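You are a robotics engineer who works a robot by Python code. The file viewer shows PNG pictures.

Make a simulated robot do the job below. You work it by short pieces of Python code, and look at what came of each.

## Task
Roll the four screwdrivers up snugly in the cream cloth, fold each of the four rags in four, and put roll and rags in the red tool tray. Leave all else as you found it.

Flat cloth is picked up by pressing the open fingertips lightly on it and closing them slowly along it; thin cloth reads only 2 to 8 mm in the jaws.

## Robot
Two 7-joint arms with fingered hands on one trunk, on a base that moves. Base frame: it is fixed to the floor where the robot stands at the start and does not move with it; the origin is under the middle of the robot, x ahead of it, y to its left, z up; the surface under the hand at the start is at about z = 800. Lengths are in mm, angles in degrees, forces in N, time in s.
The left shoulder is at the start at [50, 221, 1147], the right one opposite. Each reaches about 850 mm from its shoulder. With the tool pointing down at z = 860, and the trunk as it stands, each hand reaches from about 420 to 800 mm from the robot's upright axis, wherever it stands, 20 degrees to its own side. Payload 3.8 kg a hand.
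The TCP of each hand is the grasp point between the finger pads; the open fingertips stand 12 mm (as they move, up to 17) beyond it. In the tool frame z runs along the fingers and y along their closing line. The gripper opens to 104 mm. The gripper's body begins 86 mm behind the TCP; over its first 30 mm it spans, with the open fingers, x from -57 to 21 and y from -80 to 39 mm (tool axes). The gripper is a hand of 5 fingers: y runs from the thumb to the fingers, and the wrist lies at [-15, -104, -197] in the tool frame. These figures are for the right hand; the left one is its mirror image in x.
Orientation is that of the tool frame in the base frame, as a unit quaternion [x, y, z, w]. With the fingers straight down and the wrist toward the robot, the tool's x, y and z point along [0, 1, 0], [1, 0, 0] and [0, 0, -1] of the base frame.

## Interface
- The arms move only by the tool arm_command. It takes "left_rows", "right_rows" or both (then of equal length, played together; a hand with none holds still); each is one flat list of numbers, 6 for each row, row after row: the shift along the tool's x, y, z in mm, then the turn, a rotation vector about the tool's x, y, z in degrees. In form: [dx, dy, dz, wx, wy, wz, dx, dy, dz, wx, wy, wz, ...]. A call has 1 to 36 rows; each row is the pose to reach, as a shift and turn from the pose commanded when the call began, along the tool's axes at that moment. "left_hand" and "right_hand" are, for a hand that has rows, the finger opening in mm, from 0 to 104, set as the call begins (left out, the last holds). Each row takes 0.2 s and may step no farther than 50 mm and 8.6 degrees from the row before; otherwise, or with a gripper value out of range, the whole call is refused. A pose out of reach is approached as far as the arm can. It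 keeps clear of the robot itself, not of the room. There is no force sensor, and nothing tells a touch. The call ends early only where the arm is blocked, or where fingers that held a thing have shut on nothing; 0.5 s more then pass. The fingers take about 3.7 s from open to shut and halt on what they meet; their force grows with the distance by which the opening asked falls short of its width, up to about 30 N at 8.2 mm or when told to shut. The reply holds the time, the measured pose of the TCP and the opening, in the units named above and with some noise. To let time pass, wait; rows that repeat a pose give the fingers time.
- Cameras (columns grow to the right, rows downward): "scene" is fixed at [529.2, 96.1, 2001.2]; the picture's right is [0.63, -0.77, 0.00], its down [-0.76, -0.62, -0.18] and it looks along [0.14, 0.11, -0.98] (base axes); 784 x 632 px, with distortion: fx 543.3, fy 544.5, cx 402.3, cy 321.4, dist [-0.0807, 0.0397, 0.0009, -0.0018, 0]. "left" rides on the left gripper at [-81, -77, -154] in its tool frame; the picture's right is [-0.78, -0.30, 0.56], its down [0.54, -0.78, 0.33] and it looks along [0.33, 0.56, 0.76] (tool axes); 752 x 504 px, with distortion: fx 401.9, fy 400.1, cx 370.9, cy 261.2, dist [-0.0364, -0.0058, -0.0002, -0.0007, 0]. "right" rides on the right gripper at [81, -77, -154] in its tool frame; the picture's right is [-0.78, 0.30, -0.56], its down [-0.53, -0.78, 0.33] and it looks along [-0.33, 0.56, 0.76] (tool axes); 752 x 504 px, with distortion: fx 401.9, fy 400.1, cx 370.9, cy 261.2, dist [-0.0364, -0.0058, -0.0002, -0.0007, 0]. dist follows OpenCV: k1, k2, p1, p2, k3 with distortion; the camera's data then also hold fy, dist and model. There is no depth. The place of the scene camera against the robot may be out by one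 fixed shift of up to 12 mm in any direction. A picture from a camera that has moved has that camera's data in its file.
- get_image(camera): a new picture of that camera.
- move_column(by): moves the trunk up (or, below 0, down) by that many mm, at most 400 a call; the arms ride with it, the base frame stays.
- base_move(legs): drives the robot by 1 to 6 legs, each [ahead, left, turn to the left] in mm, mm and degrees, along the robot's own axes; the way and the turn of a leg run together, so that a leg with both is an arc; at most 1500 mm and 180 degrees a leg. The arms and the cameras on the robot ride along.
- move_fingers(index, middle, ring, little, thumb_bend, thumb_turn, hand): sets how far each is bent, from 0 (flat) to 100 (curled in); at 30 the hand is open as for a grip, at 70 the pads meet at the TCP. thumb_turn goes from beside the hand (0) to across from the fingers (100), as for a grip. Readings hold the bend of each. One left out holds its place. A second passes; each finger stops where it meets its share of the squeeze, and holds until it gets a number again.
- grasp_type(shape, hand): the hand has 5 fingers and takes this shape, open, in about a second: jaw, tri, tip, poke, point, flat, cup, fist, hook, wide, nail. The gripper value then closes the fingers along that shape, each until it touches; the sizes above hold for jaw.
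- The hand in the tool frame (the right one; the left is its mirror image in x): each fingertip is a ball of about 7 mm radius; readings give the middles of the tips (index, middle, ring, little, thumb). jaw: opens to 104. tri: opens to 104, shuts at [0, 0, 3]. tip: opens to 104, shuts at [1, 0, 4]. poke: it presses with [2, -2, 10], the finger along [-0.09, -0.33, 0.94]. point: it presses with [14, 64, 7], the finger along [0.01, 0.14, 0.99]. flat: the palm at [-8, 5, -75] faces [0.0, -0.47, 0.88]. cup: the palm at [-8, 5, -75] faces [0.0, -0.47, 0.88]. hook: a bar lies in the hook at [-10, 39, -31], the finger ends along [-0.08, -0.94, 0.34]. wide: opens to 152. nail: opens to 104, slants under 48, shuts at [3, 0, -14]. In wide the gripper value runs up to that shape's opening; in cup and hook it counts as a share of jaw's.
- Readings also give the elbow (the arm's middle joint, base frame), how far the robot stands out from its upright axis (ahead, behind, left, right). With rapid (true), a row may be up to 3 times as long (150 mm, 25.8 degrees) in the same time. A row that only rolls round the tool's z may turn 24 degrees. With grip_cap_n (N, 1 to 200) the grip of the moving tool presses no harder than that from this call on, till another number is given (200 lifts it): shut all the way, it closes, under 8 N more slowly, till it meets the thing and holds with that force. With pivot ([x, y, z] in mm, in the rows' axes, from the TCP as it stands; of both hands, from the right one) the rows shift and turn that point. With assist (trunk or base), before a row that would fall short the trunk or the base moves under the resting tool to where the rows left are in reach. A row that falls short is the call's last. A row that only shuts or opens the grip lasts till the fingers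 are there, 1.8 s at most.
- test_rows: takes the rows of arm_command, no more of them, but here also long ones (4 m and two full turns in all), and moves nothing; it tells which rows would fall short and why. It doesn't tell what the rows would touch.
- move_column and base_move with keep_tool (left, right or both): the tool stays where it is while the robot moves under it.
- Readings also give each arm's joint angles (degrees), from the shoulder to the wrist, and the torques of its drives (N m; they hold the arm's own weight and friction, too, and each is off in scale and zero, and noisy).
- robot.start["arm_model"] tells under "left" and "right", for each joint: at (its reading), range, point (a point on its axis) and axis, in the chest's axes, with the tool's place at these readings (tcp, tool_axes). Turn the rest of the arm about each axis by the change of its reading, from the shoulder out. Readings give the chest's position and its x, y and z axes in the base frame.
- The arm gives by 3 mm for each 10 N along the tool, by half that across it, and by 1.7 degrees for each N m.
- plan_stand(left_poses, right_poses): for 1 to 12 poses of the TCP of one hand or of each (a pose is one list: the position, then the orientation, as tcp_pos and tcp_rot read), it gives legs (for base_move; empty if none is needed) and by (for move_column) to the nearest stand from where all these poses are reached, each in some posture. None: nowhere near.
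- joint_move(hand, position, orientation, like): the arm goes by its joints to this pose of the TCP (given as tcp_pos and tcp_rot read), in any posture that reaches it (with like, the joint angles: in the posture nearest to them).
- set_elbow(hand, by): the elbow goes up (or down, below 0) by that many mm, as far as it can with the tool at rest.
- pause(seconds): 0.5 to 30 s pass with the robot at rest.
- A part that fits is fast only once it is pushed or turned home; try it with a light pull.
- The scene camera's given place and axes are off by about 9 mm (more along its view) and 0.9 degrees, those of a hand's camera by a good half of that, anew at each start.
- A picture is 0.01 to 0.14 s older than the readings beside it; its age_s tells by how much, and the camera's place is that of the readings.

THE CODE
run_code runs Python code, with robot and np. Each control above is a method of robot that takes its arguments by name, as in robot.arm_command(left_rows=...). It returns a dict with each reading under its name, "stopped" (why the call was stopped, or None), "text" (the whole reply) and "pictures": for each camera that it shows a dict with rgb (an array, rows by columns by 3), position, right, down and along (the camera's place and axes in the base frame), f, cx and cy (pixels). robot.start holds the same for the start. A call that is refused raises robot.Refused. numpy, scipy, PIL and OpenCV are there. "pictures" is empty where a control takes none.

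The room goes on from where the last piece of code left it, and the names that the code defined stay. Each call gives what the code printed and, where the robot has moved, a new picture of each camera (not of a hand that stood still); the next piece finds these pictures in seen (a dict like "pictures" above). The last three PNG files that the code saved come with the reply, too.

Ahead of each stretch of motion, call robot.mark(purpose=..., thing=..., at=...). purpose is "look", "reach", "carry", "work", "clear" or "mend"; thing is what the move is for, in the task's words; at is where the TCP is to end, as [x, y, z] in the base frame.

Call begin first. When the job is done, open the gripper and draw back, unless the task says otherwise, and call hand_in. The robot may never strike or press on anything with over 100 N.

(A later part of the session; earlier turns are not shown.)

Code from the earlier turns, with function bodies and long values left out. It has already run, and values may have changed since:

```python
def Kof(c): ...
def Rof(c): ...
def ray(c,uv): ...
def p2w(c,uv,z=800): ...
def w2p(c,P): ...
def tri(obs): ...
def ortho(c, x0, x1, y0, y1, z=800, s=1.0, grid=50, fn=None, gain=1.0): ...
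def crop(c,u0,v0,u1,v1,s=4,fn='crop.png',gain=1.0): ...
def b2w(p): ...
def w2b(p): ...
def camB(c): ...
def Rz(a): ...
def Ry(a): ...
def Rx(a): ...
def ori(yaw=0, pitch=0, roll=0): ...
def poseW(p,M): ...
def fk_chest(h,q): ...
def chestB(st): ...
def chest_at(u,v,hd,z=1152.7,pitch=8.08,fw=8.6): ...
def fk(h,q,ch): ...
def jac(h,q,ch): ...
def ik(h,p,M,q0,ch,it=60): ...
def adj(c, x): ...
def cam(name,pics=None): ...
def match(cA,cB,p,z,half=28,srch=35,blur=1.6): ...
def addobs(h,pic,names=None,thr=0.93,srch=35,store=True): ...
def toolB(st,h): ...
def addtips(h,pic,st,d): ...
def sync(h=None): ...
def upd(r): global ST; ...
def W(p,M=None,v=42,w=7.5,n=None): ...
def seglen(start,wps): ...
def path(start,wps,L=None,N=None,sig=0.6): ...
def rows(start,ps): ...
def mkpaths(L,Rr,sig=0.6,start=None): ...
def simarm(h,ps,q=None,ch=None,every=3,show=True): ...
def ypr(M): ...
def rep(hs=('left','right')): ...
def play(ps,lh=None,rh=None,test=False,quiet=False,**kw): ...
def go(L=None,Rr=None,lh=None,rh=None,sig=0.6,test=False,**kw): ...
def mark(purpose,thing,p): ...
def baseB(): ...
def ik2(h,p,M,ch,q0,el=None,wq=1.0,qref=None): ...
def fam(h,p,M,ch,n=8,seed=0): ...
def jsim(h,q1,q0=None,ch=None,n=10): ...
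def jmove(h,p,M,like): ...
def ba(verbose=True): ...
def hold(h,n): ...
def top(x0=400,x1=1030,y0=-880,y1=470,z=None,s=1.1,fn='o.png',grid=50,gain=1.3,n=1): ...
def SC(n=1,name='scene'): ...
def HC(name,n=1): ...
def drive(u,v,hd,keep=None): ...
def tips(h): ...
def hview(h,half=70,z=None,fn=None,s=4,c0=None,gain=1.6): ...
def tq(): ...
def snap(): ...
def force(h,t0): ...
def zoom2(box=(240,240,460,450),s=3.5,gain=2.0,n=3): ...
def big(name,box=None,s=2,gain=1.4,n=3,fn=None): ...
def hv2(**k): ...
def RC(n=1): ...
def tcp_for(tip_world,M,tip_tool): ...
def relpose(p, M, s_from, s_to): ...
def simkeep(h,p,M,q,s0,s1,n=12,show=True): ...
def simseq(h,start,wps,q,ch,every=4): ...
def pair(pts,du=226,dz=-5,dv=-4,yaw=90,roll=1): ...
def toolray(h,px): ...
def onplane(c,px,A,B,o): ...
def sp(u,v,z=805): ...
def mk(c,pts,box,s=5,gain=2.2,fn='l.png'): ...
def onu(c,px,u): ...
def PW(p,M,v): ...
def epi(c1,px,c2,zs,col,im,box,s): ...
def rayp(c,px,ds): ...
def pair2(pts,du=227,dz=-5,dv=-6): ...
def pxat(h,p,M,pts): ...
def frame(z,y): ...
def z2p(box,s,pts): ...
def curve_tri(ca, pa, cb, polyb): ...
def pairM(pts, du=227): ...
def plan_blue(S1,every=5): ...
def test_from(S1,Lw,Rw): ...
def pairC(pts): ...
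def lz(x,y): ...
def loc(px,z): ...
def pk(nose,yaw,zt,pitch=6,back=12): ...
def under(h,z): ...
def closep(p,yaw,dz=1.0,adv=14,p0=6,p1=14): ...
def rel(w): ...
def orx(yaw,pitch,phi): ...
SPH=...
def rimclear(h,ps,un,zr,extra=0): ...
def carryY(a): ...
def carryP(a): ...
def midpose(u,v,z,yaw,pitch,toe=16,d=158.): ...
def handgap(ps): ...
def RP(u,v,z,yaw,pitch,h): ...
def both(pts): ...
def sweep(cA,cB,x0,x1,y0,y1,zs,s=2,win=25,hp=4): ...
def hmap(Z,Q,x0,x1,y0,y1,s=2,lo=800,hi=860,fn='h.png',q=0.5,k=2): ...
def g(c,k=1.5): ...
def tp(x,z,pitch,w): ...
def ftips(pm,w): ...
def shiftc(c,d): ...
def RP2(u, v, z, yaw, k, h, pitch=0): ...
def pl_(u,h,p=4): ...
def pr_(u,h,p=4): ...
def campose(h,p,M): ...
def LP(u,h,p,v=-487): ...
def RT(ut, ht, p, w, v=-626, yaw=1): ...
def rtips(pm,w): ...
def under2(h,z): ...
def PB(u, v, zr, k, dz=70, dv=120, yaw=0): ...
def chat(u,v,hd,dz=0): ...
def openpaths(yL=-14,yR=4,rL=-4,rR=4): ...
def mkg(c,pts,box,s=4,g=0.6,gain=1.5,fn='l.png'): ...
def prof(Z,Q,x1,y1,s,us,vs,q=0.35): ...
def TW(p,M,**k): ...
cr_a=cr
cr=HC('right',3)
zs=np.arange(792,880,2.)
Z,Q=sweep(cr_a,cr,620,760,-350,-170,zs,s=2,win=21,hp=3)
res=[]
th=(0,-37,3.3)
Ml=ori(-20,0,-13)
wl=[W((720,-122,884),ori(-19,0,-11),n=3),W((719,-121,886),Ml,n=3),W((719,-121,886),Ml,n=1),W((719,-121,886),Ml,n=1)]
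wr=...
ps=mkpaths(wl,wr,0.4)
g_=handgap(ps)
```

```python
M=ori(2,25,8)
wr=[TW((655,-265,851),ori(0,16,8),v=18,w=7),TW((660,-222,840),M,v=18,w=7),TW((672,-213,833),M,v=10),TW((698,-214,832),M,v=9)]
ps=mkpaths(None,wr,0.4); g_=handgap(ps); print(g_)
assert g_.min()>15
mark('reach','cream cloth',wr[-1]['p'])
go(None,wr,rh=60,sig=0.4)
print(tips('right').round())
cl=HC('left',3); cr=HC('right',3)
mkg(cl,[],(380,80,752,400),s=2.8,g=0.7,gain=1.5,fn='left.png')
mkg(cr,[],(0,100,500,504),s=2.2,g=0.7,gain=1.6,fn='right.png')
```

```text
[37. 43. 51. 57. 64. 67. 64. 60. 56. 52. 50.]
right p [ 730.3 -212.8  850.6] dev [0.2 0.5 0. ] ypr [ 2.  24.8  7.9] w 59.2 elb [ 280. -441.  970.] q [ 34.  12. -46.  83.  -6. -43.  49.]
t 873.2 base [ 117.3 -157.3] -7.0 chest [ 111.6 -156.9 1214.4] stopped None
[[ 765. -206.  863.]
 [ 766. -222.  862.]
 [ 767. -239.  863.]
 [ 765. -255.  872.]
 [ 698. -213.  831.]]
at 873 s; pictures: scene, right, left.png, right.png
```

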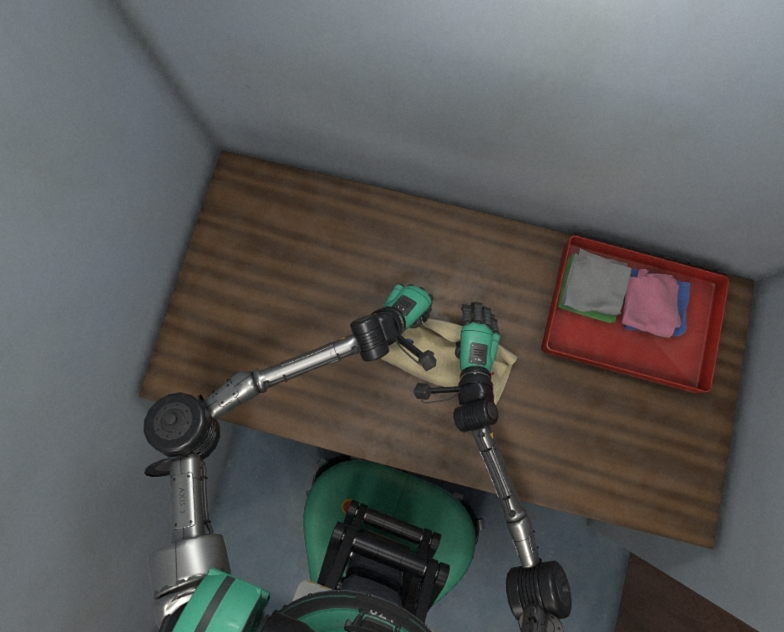

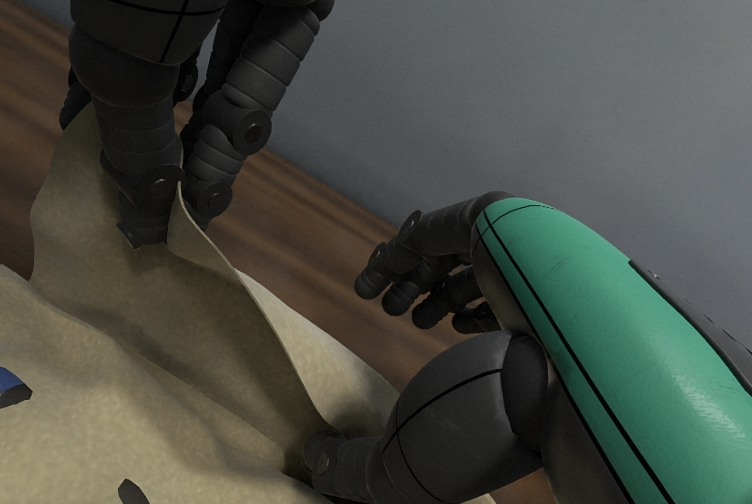

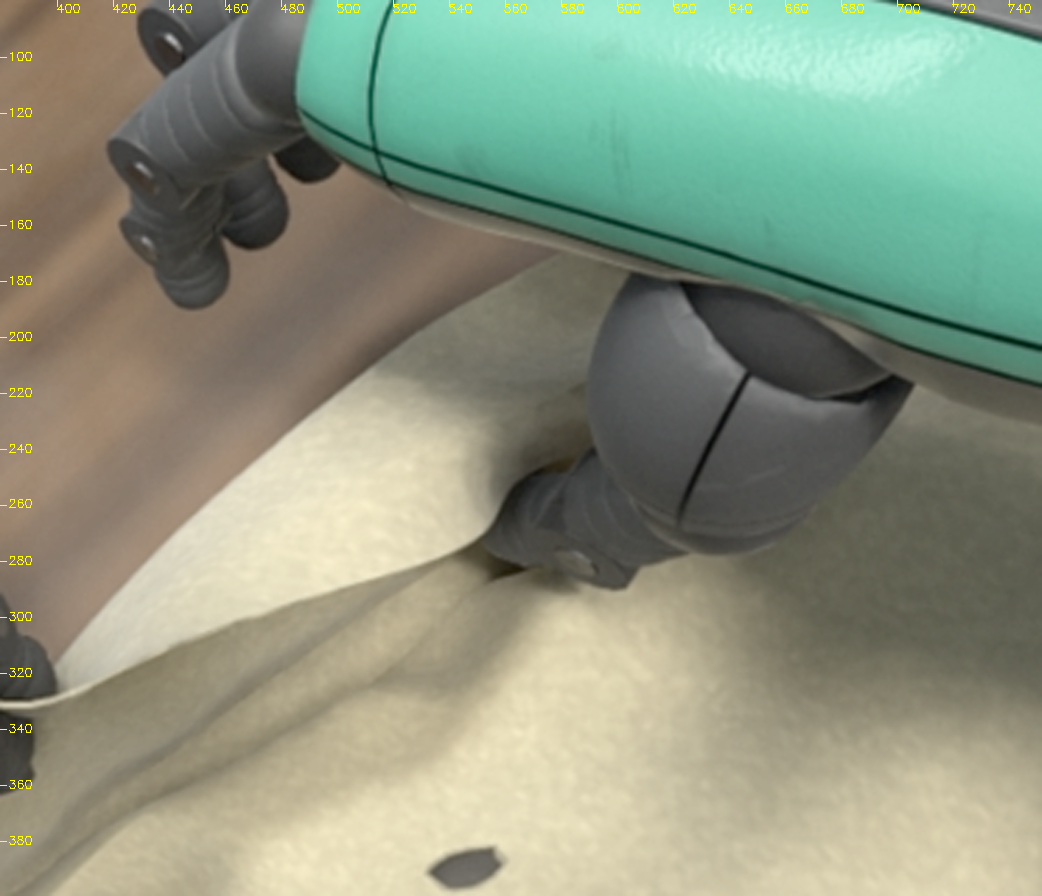

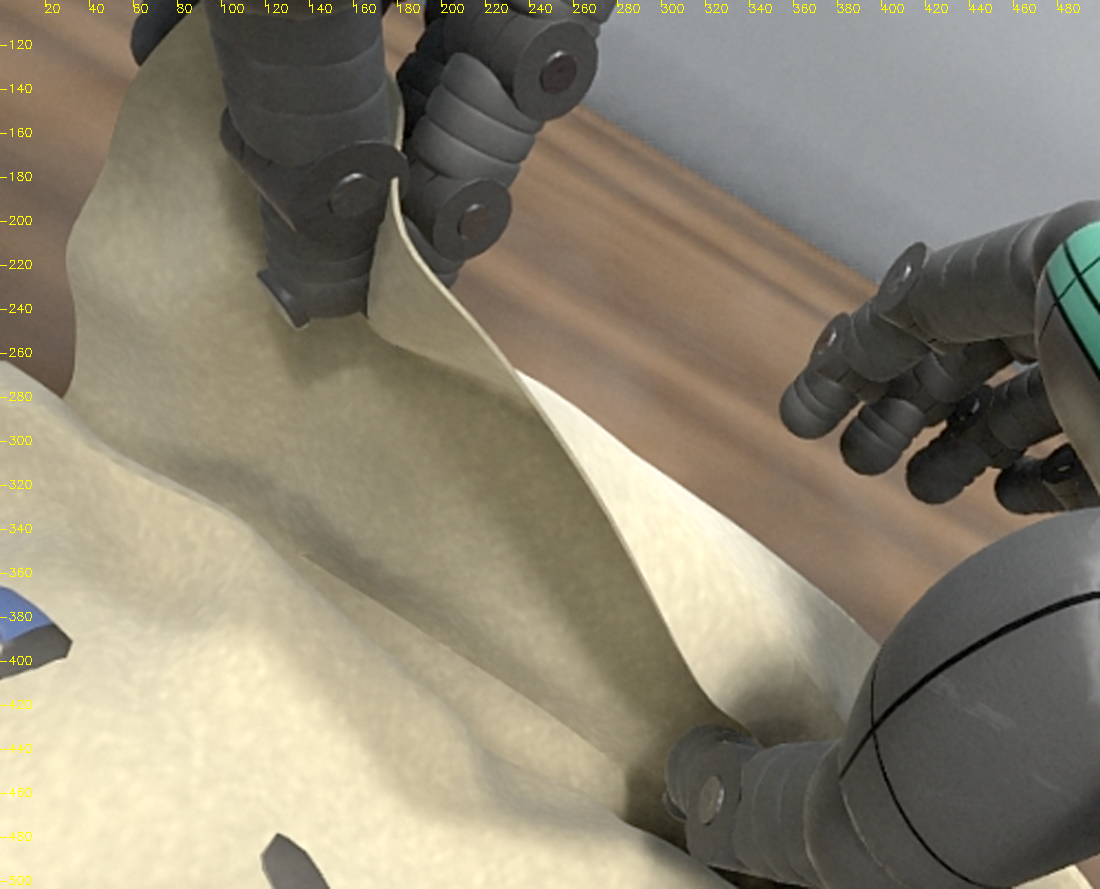

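```python
M=ori(0,27,7)
wr=[TW((705,-228,824),M,v=10),TW((705,-262,818),M,v=11)]
ps=mkpaths(None,wr,0.4); g_=handgap(ps); print(g_)
assert g_.min()>15
mark('reach','cream cloth',wr[-1]['p'])
go(None,wr,sig=0.4)
print(tips('right').round())
cl=HC('left',3); cr=HC('right',3)
mkg(cl,[],(420,60,752,340),s=3,g=0.7,gain=1.5,fn='left.png')
mkg(cr,[],(60,200,460,504),s=2.7,g=0.7,gain=1.6,fn='right.png')
```

```text
[53. 59. 63. 68. 73. 76.]
right p [ 736.6 -262.5  837.3] dev [ 0.1 -0.1 -0.4] ypr [ 0.  26.8  7.2] w 59.2 elb [ 267. -461.  968.] q [ 32.  16. -43.  83.  -8. -38.  50.]
t 875.0 base [ 117.3 -157.3] -7.0 chest [ 111.5 -157.  1214.4] stopped None
[[ 771. -257.  851.]
 [ 772. -273.  850.]
 [ 772. -290.  851.]
 [ 768. -306.  860.]
 [ 705. -262.  817.]]
at 875 s; pictures: scene, right, left.png, right.png
```

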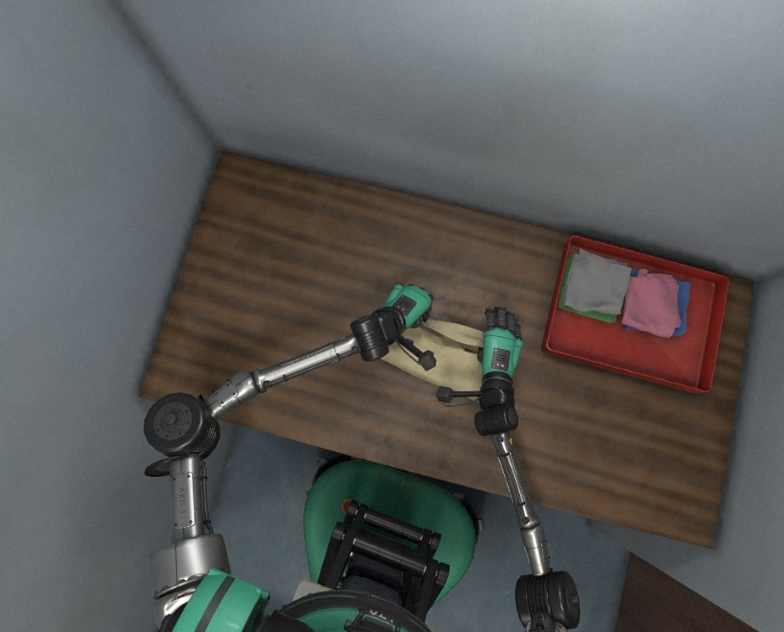

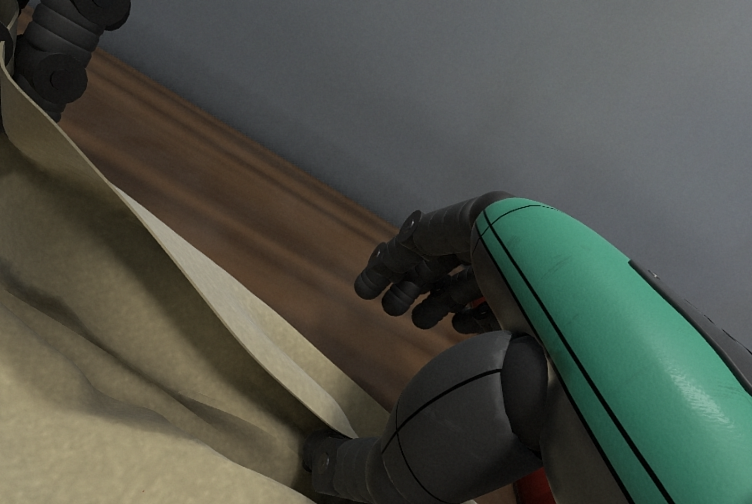

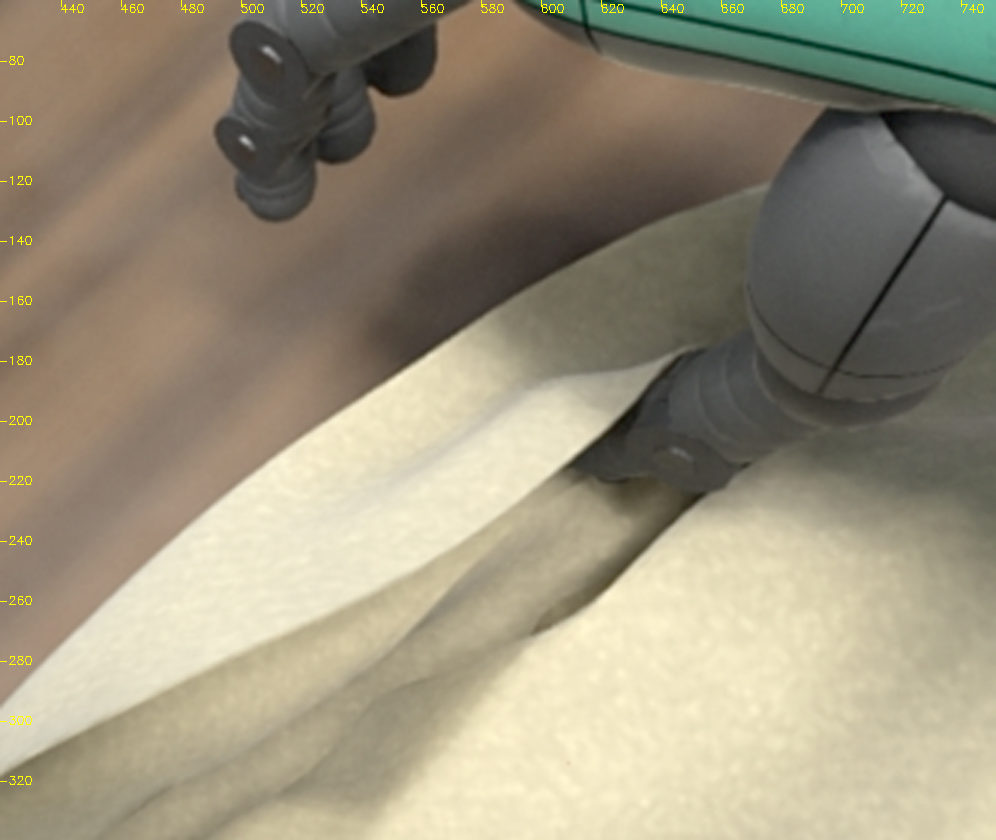

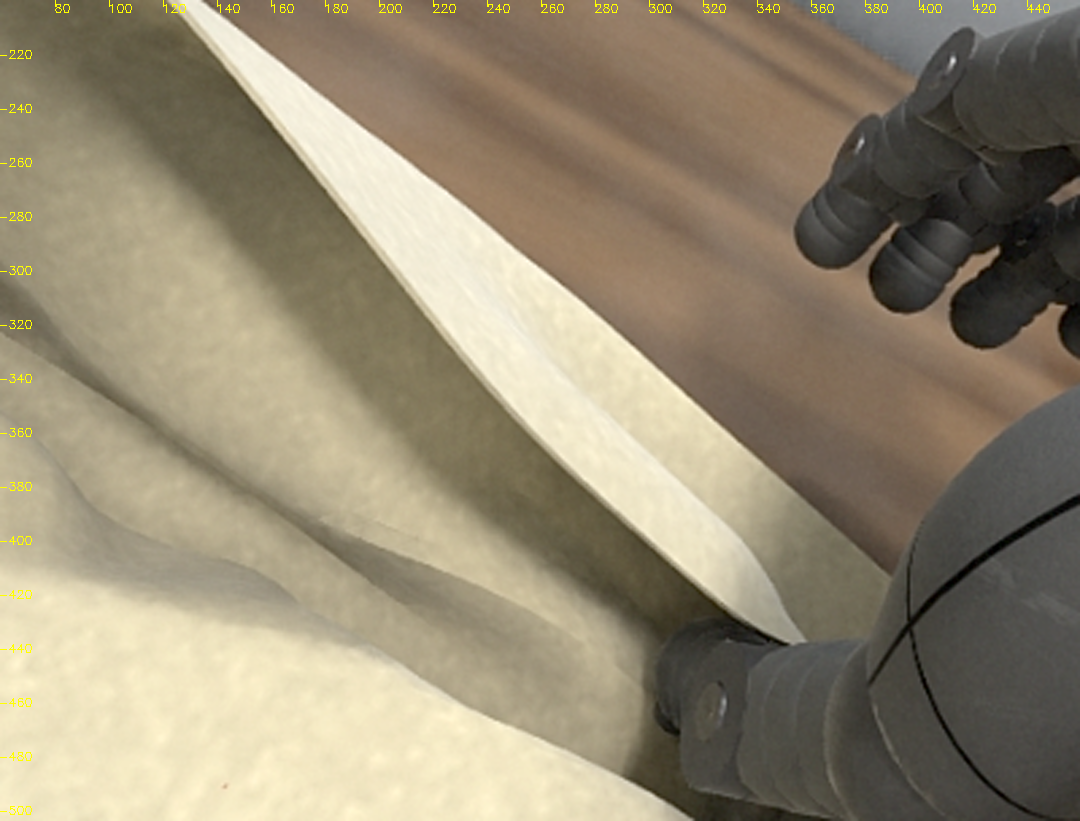

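```python
M=ori(-1,27,6)
wr=[TW((699,-298,813),M,v=10)]
ps=mkpaths(None,wr,0.4); g_=handgap(ps); print(g_)
mark('reach','cream cloth',wr[-1]['p'])
go(None,wr,sig=0.4)
print(tips('right').round())
cl=HC('left',3); cr=HC('right',3)
mkg(cl,[],(420,40,752,320),s=3,g=0.7,gain=1.5,fn='left.png')
mkg(cr,[],(60,200,460,504),s=2.7,g=0.7,gain=1.6,fn='right.png')
```

```text
[79. 84. 89. 95. 98.]
right p [ 730.3 -298.8  833.1] dev [-0.2  0.1  0.4] ypr [-1.3 27.   6.1] w 59.2 elb [ 255. -482.  970.] q [ 31.  20. -42.  85.  -8. -38.  52.]
t 876.6 base [ 117.3 -157.3] -7.0 chest [ 111.3 -156.9 1214.9] stopped None
[[ 765. -294.  847.]
 [ 765. -311.  846.]
 [ 765. -327.  848.]
 [ 761. -343.  857.]
 [ 699. -298.  813.]]
at 877 s; pictures: scene, right, left.png, right.png
```

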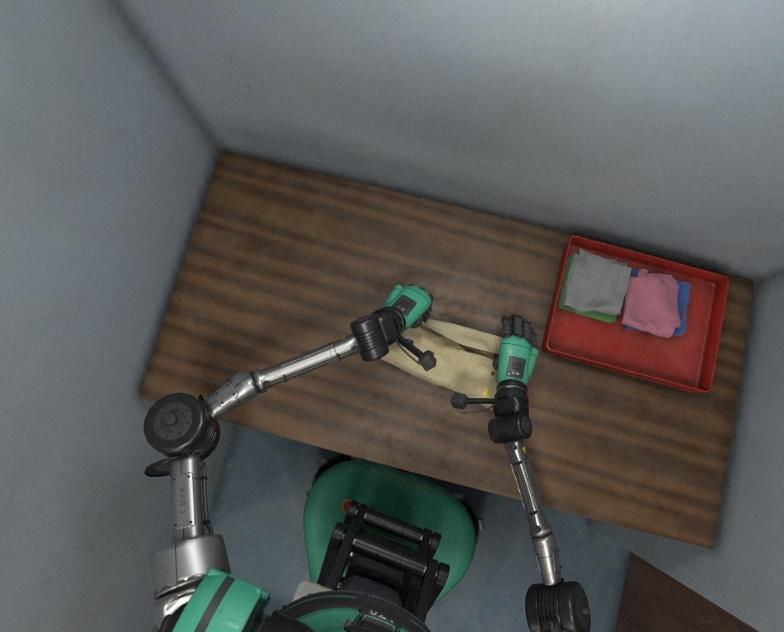

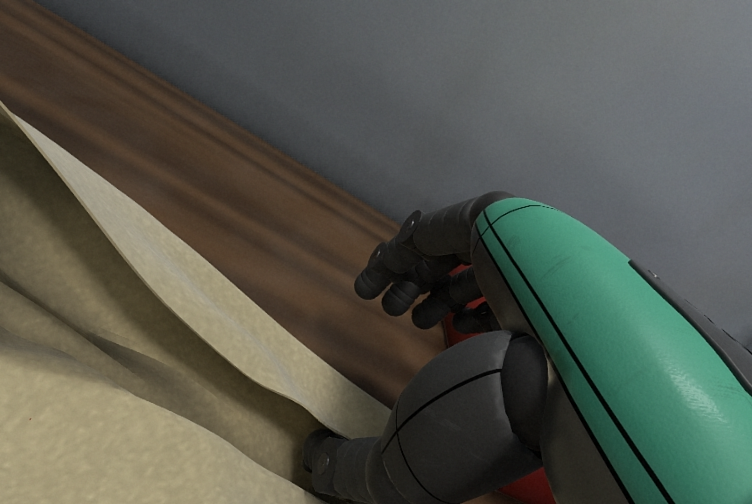

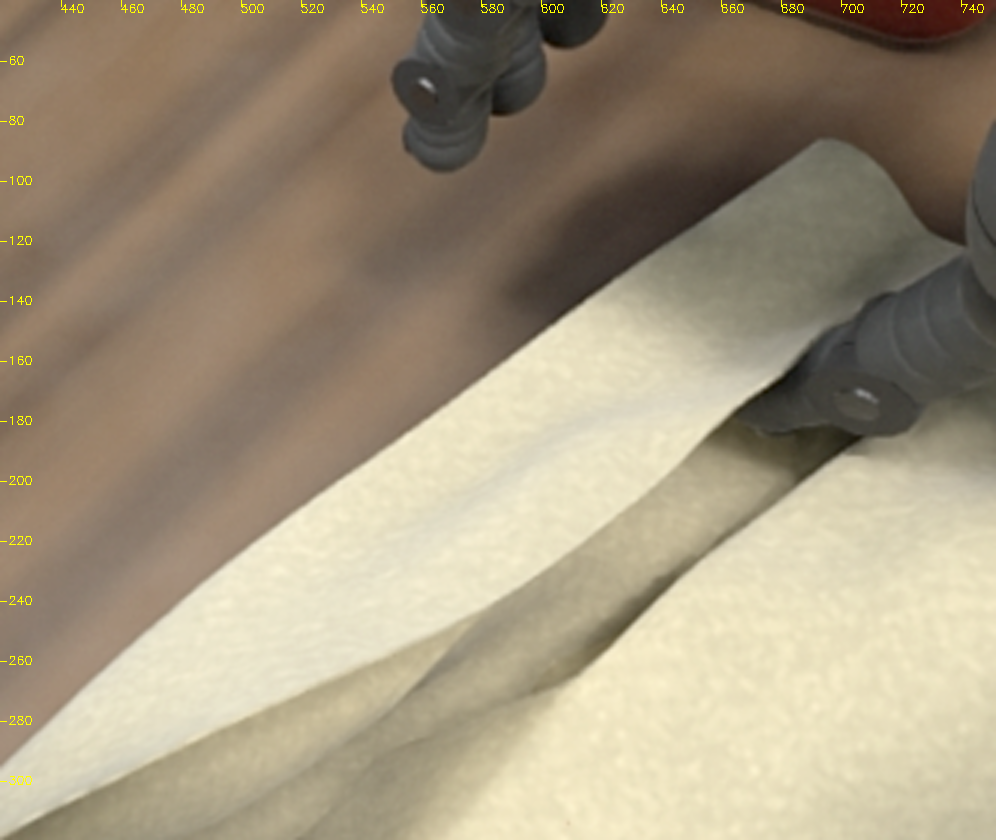

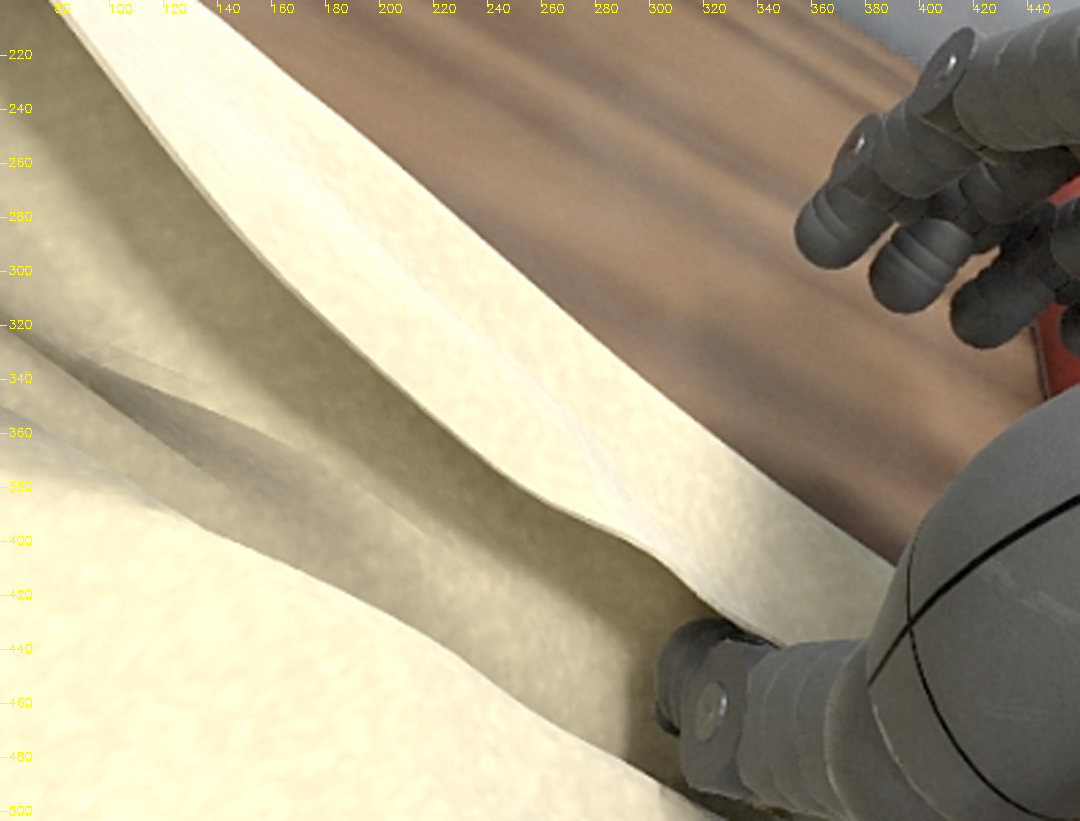

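```python
M=ori(-1,26,6)
p2=tcp_for((705,-298,822),M,(0,-8,3.3))
wr=[W(p2,M,n=10),W(p2,M,n=1)]
ps=mkpaths(None,wr,0.3); g_=handgap(ps); print(g_,p2)
mark('work','cream cloth',p2)
go(None,wr,rh=0,sig=0.3,grip_cap_n=25)
print(tips('right').round())
cl=HC('left',3); cr=HC('right',3)
mkg(cl,[],(420,40,752,320),s=3,g=0.7,gain=1.5,fn='left.png')
mkg(cr,[],(60,200,460,504),s=2.7,g=0.7,gain=1.6,fn='right.png')
```

```text
[ 98.  99. 100. 101. 101. 102. 103. 104. 104. 105. 105.] [ 710.7 -298.4  828.5]
right p [ 711.3 -298.6  828.2] dev [ 0.5 -0.1 -0.3] ypr [-1.  26.1  5.8] w 0.0 elb [ 242. -487.  965.] q [ 28.  22. -42.  89.  -8. -40.  52.]
t 879.3 base [ 117.3 -157.3] -7.0 chest [ 111.4 -156.9 1214.9] stopped None
[[ 716. -291.  826.]
 [ 715. -309.  824.]
 [ 711. -326.  826.]
 [ 709. -342.  836.]
 [ 706. -298.  820.]]
at 879 s; pictures: scene, right, left.png, right.png
```

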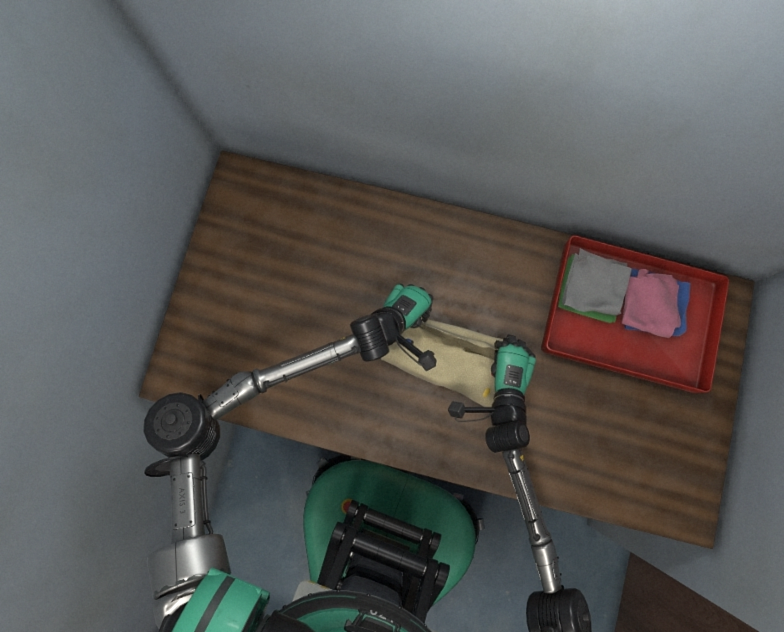

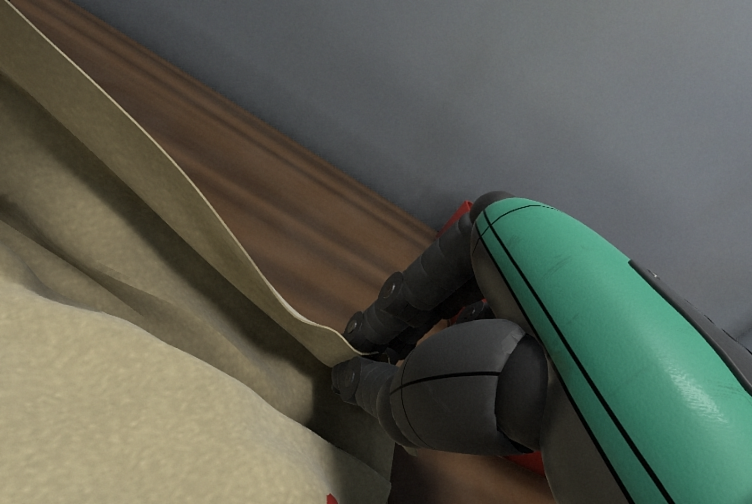

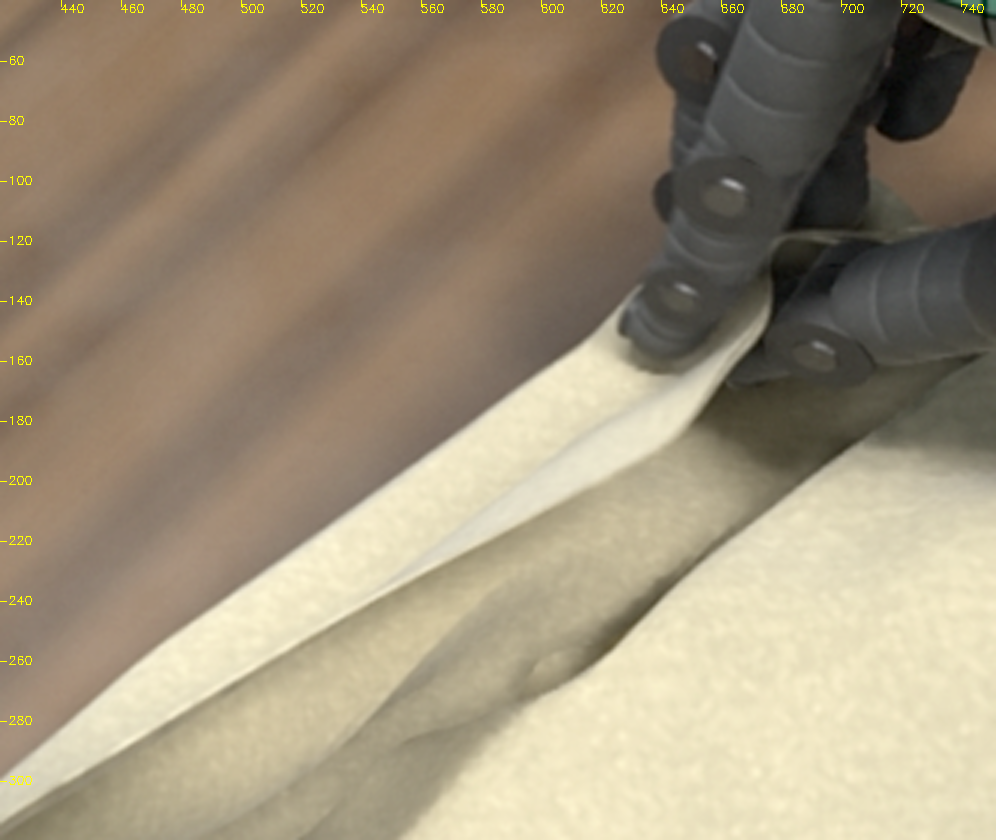

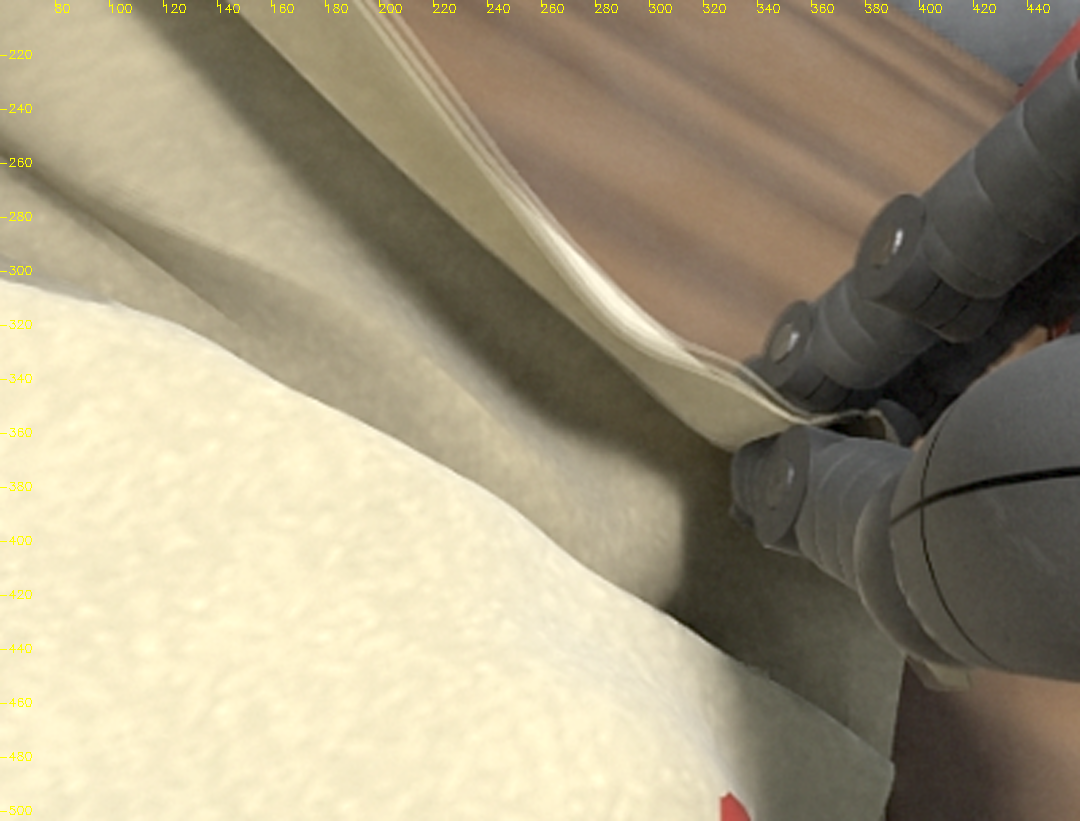

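```python
wl=[W((712,-120,885),ori(-18,3,-8),v=16),W((684,-115,882),ori(-18,8,-8),v=16),W((640,-107,866),ori(-18,14,-8),v=14)]
wr=[W((698,-301,866),ori(-2,22,6),v=16),W((655,-295,880),ori(-3,18,6),v=16),W((600,-286,862),ori(-4,16,6),v=14)]
ps=mkpaths(wl,wr); g_=handgap(ps); print(g_)
print([round(float(np.linalg.norm(a[0]-b[0]))) for a,b in zip(ps['left'],ps['right'])])
assert g_.min()>12
mark('work','cream cloth',wl[-1]['p'])
go(wl,wr)
cl=HC('left',3); cr=HC('right',3)
mkg(cl,[],(0,0,752,504),s=1.5,g=0.8,gain=1.3,fn='left.png')
mkg(cr,[],(0,0,752,504),s=1.5,g=0.8,gain=1.3,fn='right.png')
top(420,860,-460,20,z=825,s=2.2,fn='o.png',n=3)
```

```text
[97. 84. 72. 65. 59. 55. 53. 51. 50. 50. 49.]
[183, 182, 182, 182, 182, 182, 183, 183, 183, 183, 183]
left p [ 640.4 -106.8  865.1] dev [ 0.4  0.2 -0.9] ypr [-17.9  13.9  -8. ] w 0.0 elb [ 359.  261. 1104.] q [ 58.  55. -81. 114.  17. -45.  73.]
right p [ 599.7 -285.6  862.3] dev [-0.3  0.4  0.3] ypr [-4.2 16.1  6.1] w 0.0 elb [ 195. -520.  964.] q [ 19.  30. -42. 116.  -3. -64.  52.]
t 882.2 base [ 117.3 -157.2] -7.0 chest [ 110.9 -156.8 1215.2] stopped None
at 882 s; pictures: scene, right, left, left.png, right.png, o.png
```

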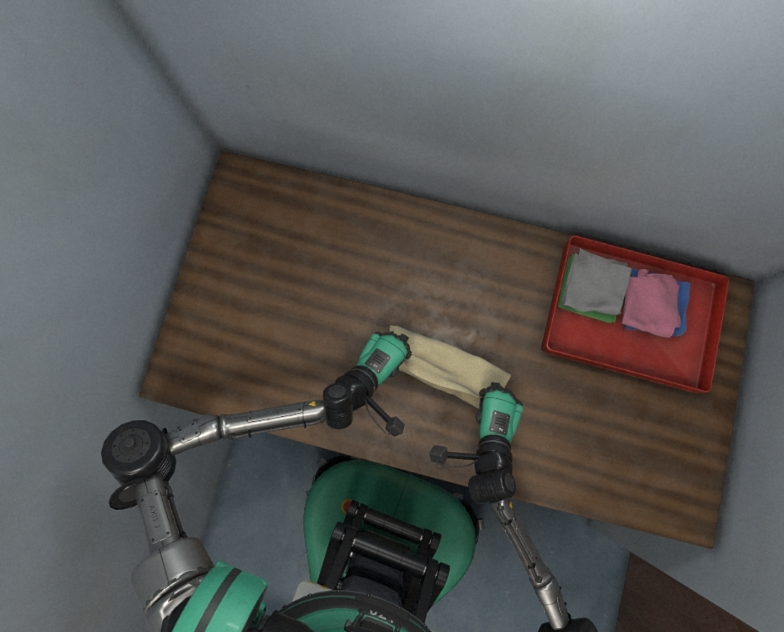

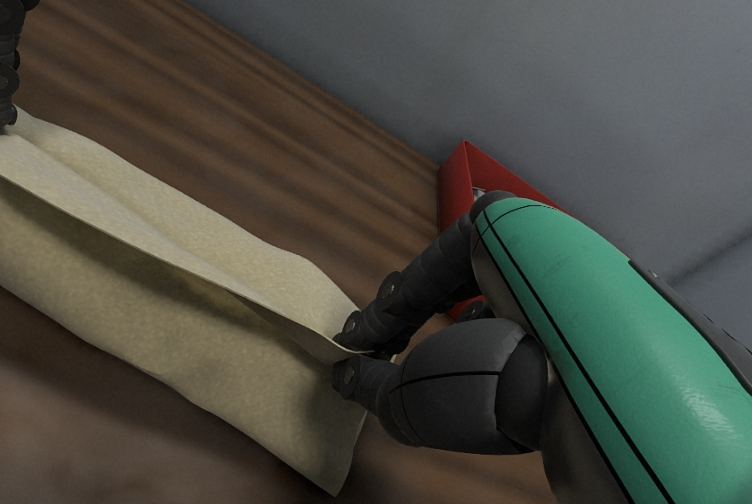

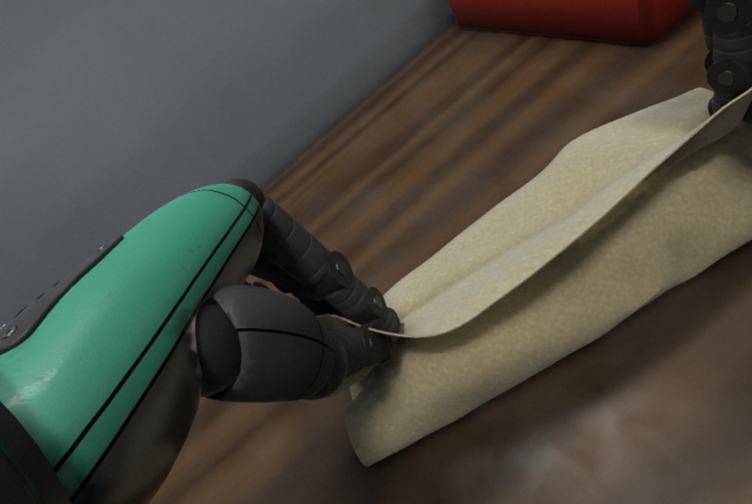

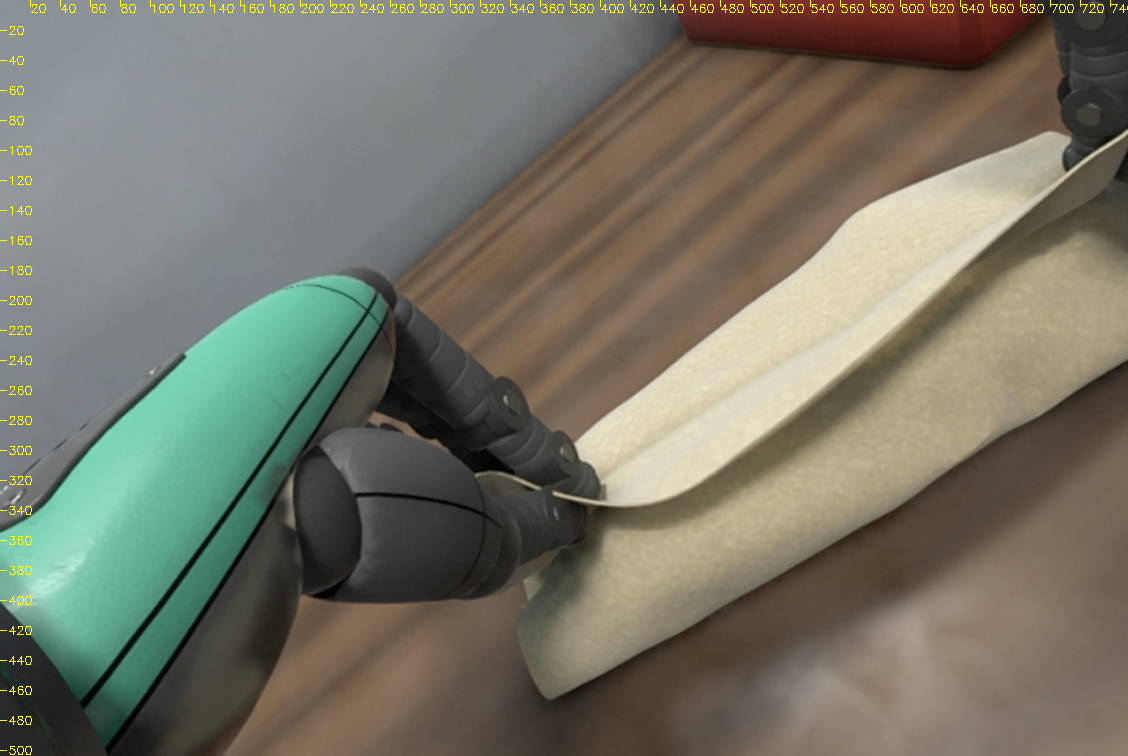

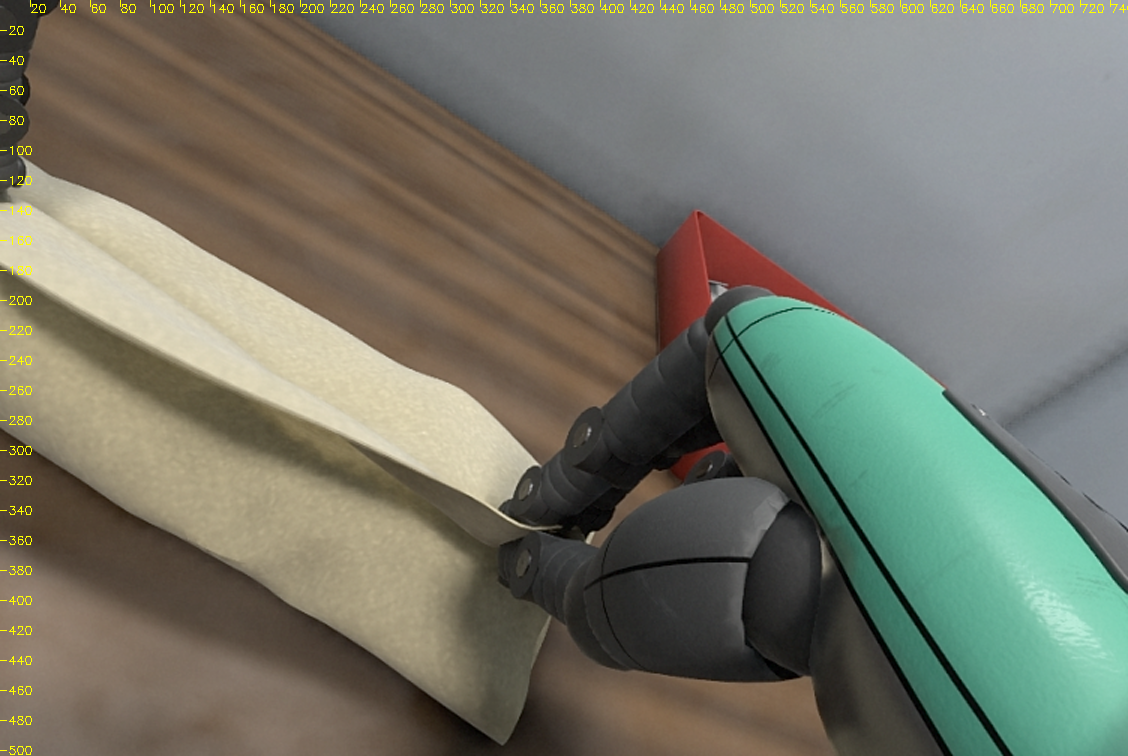

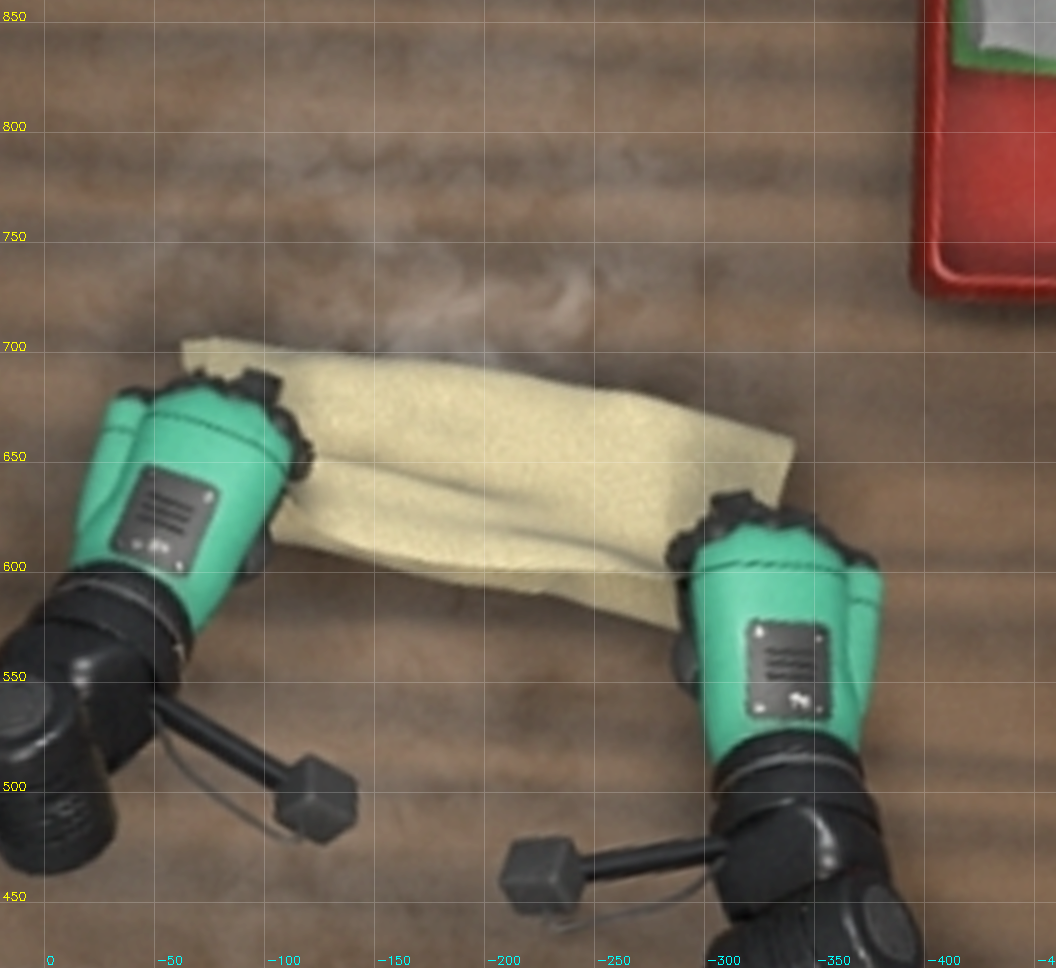

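```python
wl=[W((597,-100,850),ori(-17,24,-7),v=9)]
wr=[W((556,-278,845),ori(-5,24,6),v=9)]
ps=mkpaths(wl,wr); g_=handgap(ps); print(g_)
assert g_.min()>12
go(wl,wr,test=True)
mark('work','cream cloth',wl[-1]['p'])
go(wl,wr)
cl=HC('left',3); cr=HC('right',3)
mkg(cl,[],(0,0,752,504),s=1.5,g=0.8,gain=1.3,fn='left.png')
mkg(cr,[],(0,0,752,504),s=1.5,g=0.8,gain=1.3,fn='right.png')
top(420,860,-460,20,z=825,s=2.2,fn='o.png',n=3)
```

```text
[49. 48. 47. 46. 46. 45. 44.]
left 0 [ 635.9 -106.3  864.5] q [ 57.  56. -81. 115.  15. -45.  75.] err 0.0 0.0 elb [ 356.  263. 1102.] wr [ 505.  -20. 1024.]
left 3 [ 614.9 -102.9  856.7] q [ 50.  58. -80. 119.  -0. -46.  83.] err 0.0 0.0 elb [ 337.  272. 1092.] wr [ 470.  -16. 1003.]
left 6 [ 597. -100.  850.] q [ 45.  59. -79. 122. -13. -47.  90.] err 0.0 0.0 elb [ 321.  278. 1083.] wr [442. -12. 985.]
right 0 [ 595.8 -285.2  860.4] q [ 18.  30. -42. 117.  -4. -63.  53.] err 0.1 0.0 elb [ 190. -520.  963.] wr [ 438. -310. 1017.]
right 3 [ 574.3 -281.3  852.1] q [ 12.  32. -43. 120. -14. -60.  58.] err 0.0 0.0 elb [ 163. -523.  958.] wr [ 406. -303.  997.]
right 6 [ 556. -278.  845.] q [  7.  32. -44. 122. -22. -57.  62.] err 0.1 0.0 elb [ 140. -523.  956.] wr [ 379. -298.  980.]
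7 rows: every row is in reach
left fingertips at the last pose, as now bent (base frame): [[588.0, 157.0, 848.0], [587.0, 175.0, 846.0], [580.0, 192.0, 846.0], [576.0, 207.0, 856.0], [581.0, 164.0, 845.0]]
right fingertips at the last pose, as now bent (base frame): [[621.0, -8.0, 842.0], [627.0, -20.0, 840.0], [631.0, -40.0, 842.0], [635.0, -55.0, 853.0], [617.0, -15.0, 839.0]]
left p [597.3 -99.6 849.4] dev [ 0.3  0.4 -0.6] ypr [-17.1  24.1  -7. ] w 0.0 elb [ 323.  279. 1086.] q [ 46.  60. -81. 122. -13. -47.  91.]
right p [ 556.2 -276.8  845. ] dev [0.2 1.2 0. ] ypr [-4.9 24.1  6. ] w 0.0 elb [ 141. -524.  956.] q [  8.  33. -45. 122. -22. -58.  62.]
t 884.3 base [ 117.3 -157.3] -7.0 chest [ 111.1 -157.  1214.3] stopped None
at 884 s; pictures: scene, right, left, left.png, right.png, o.png
```

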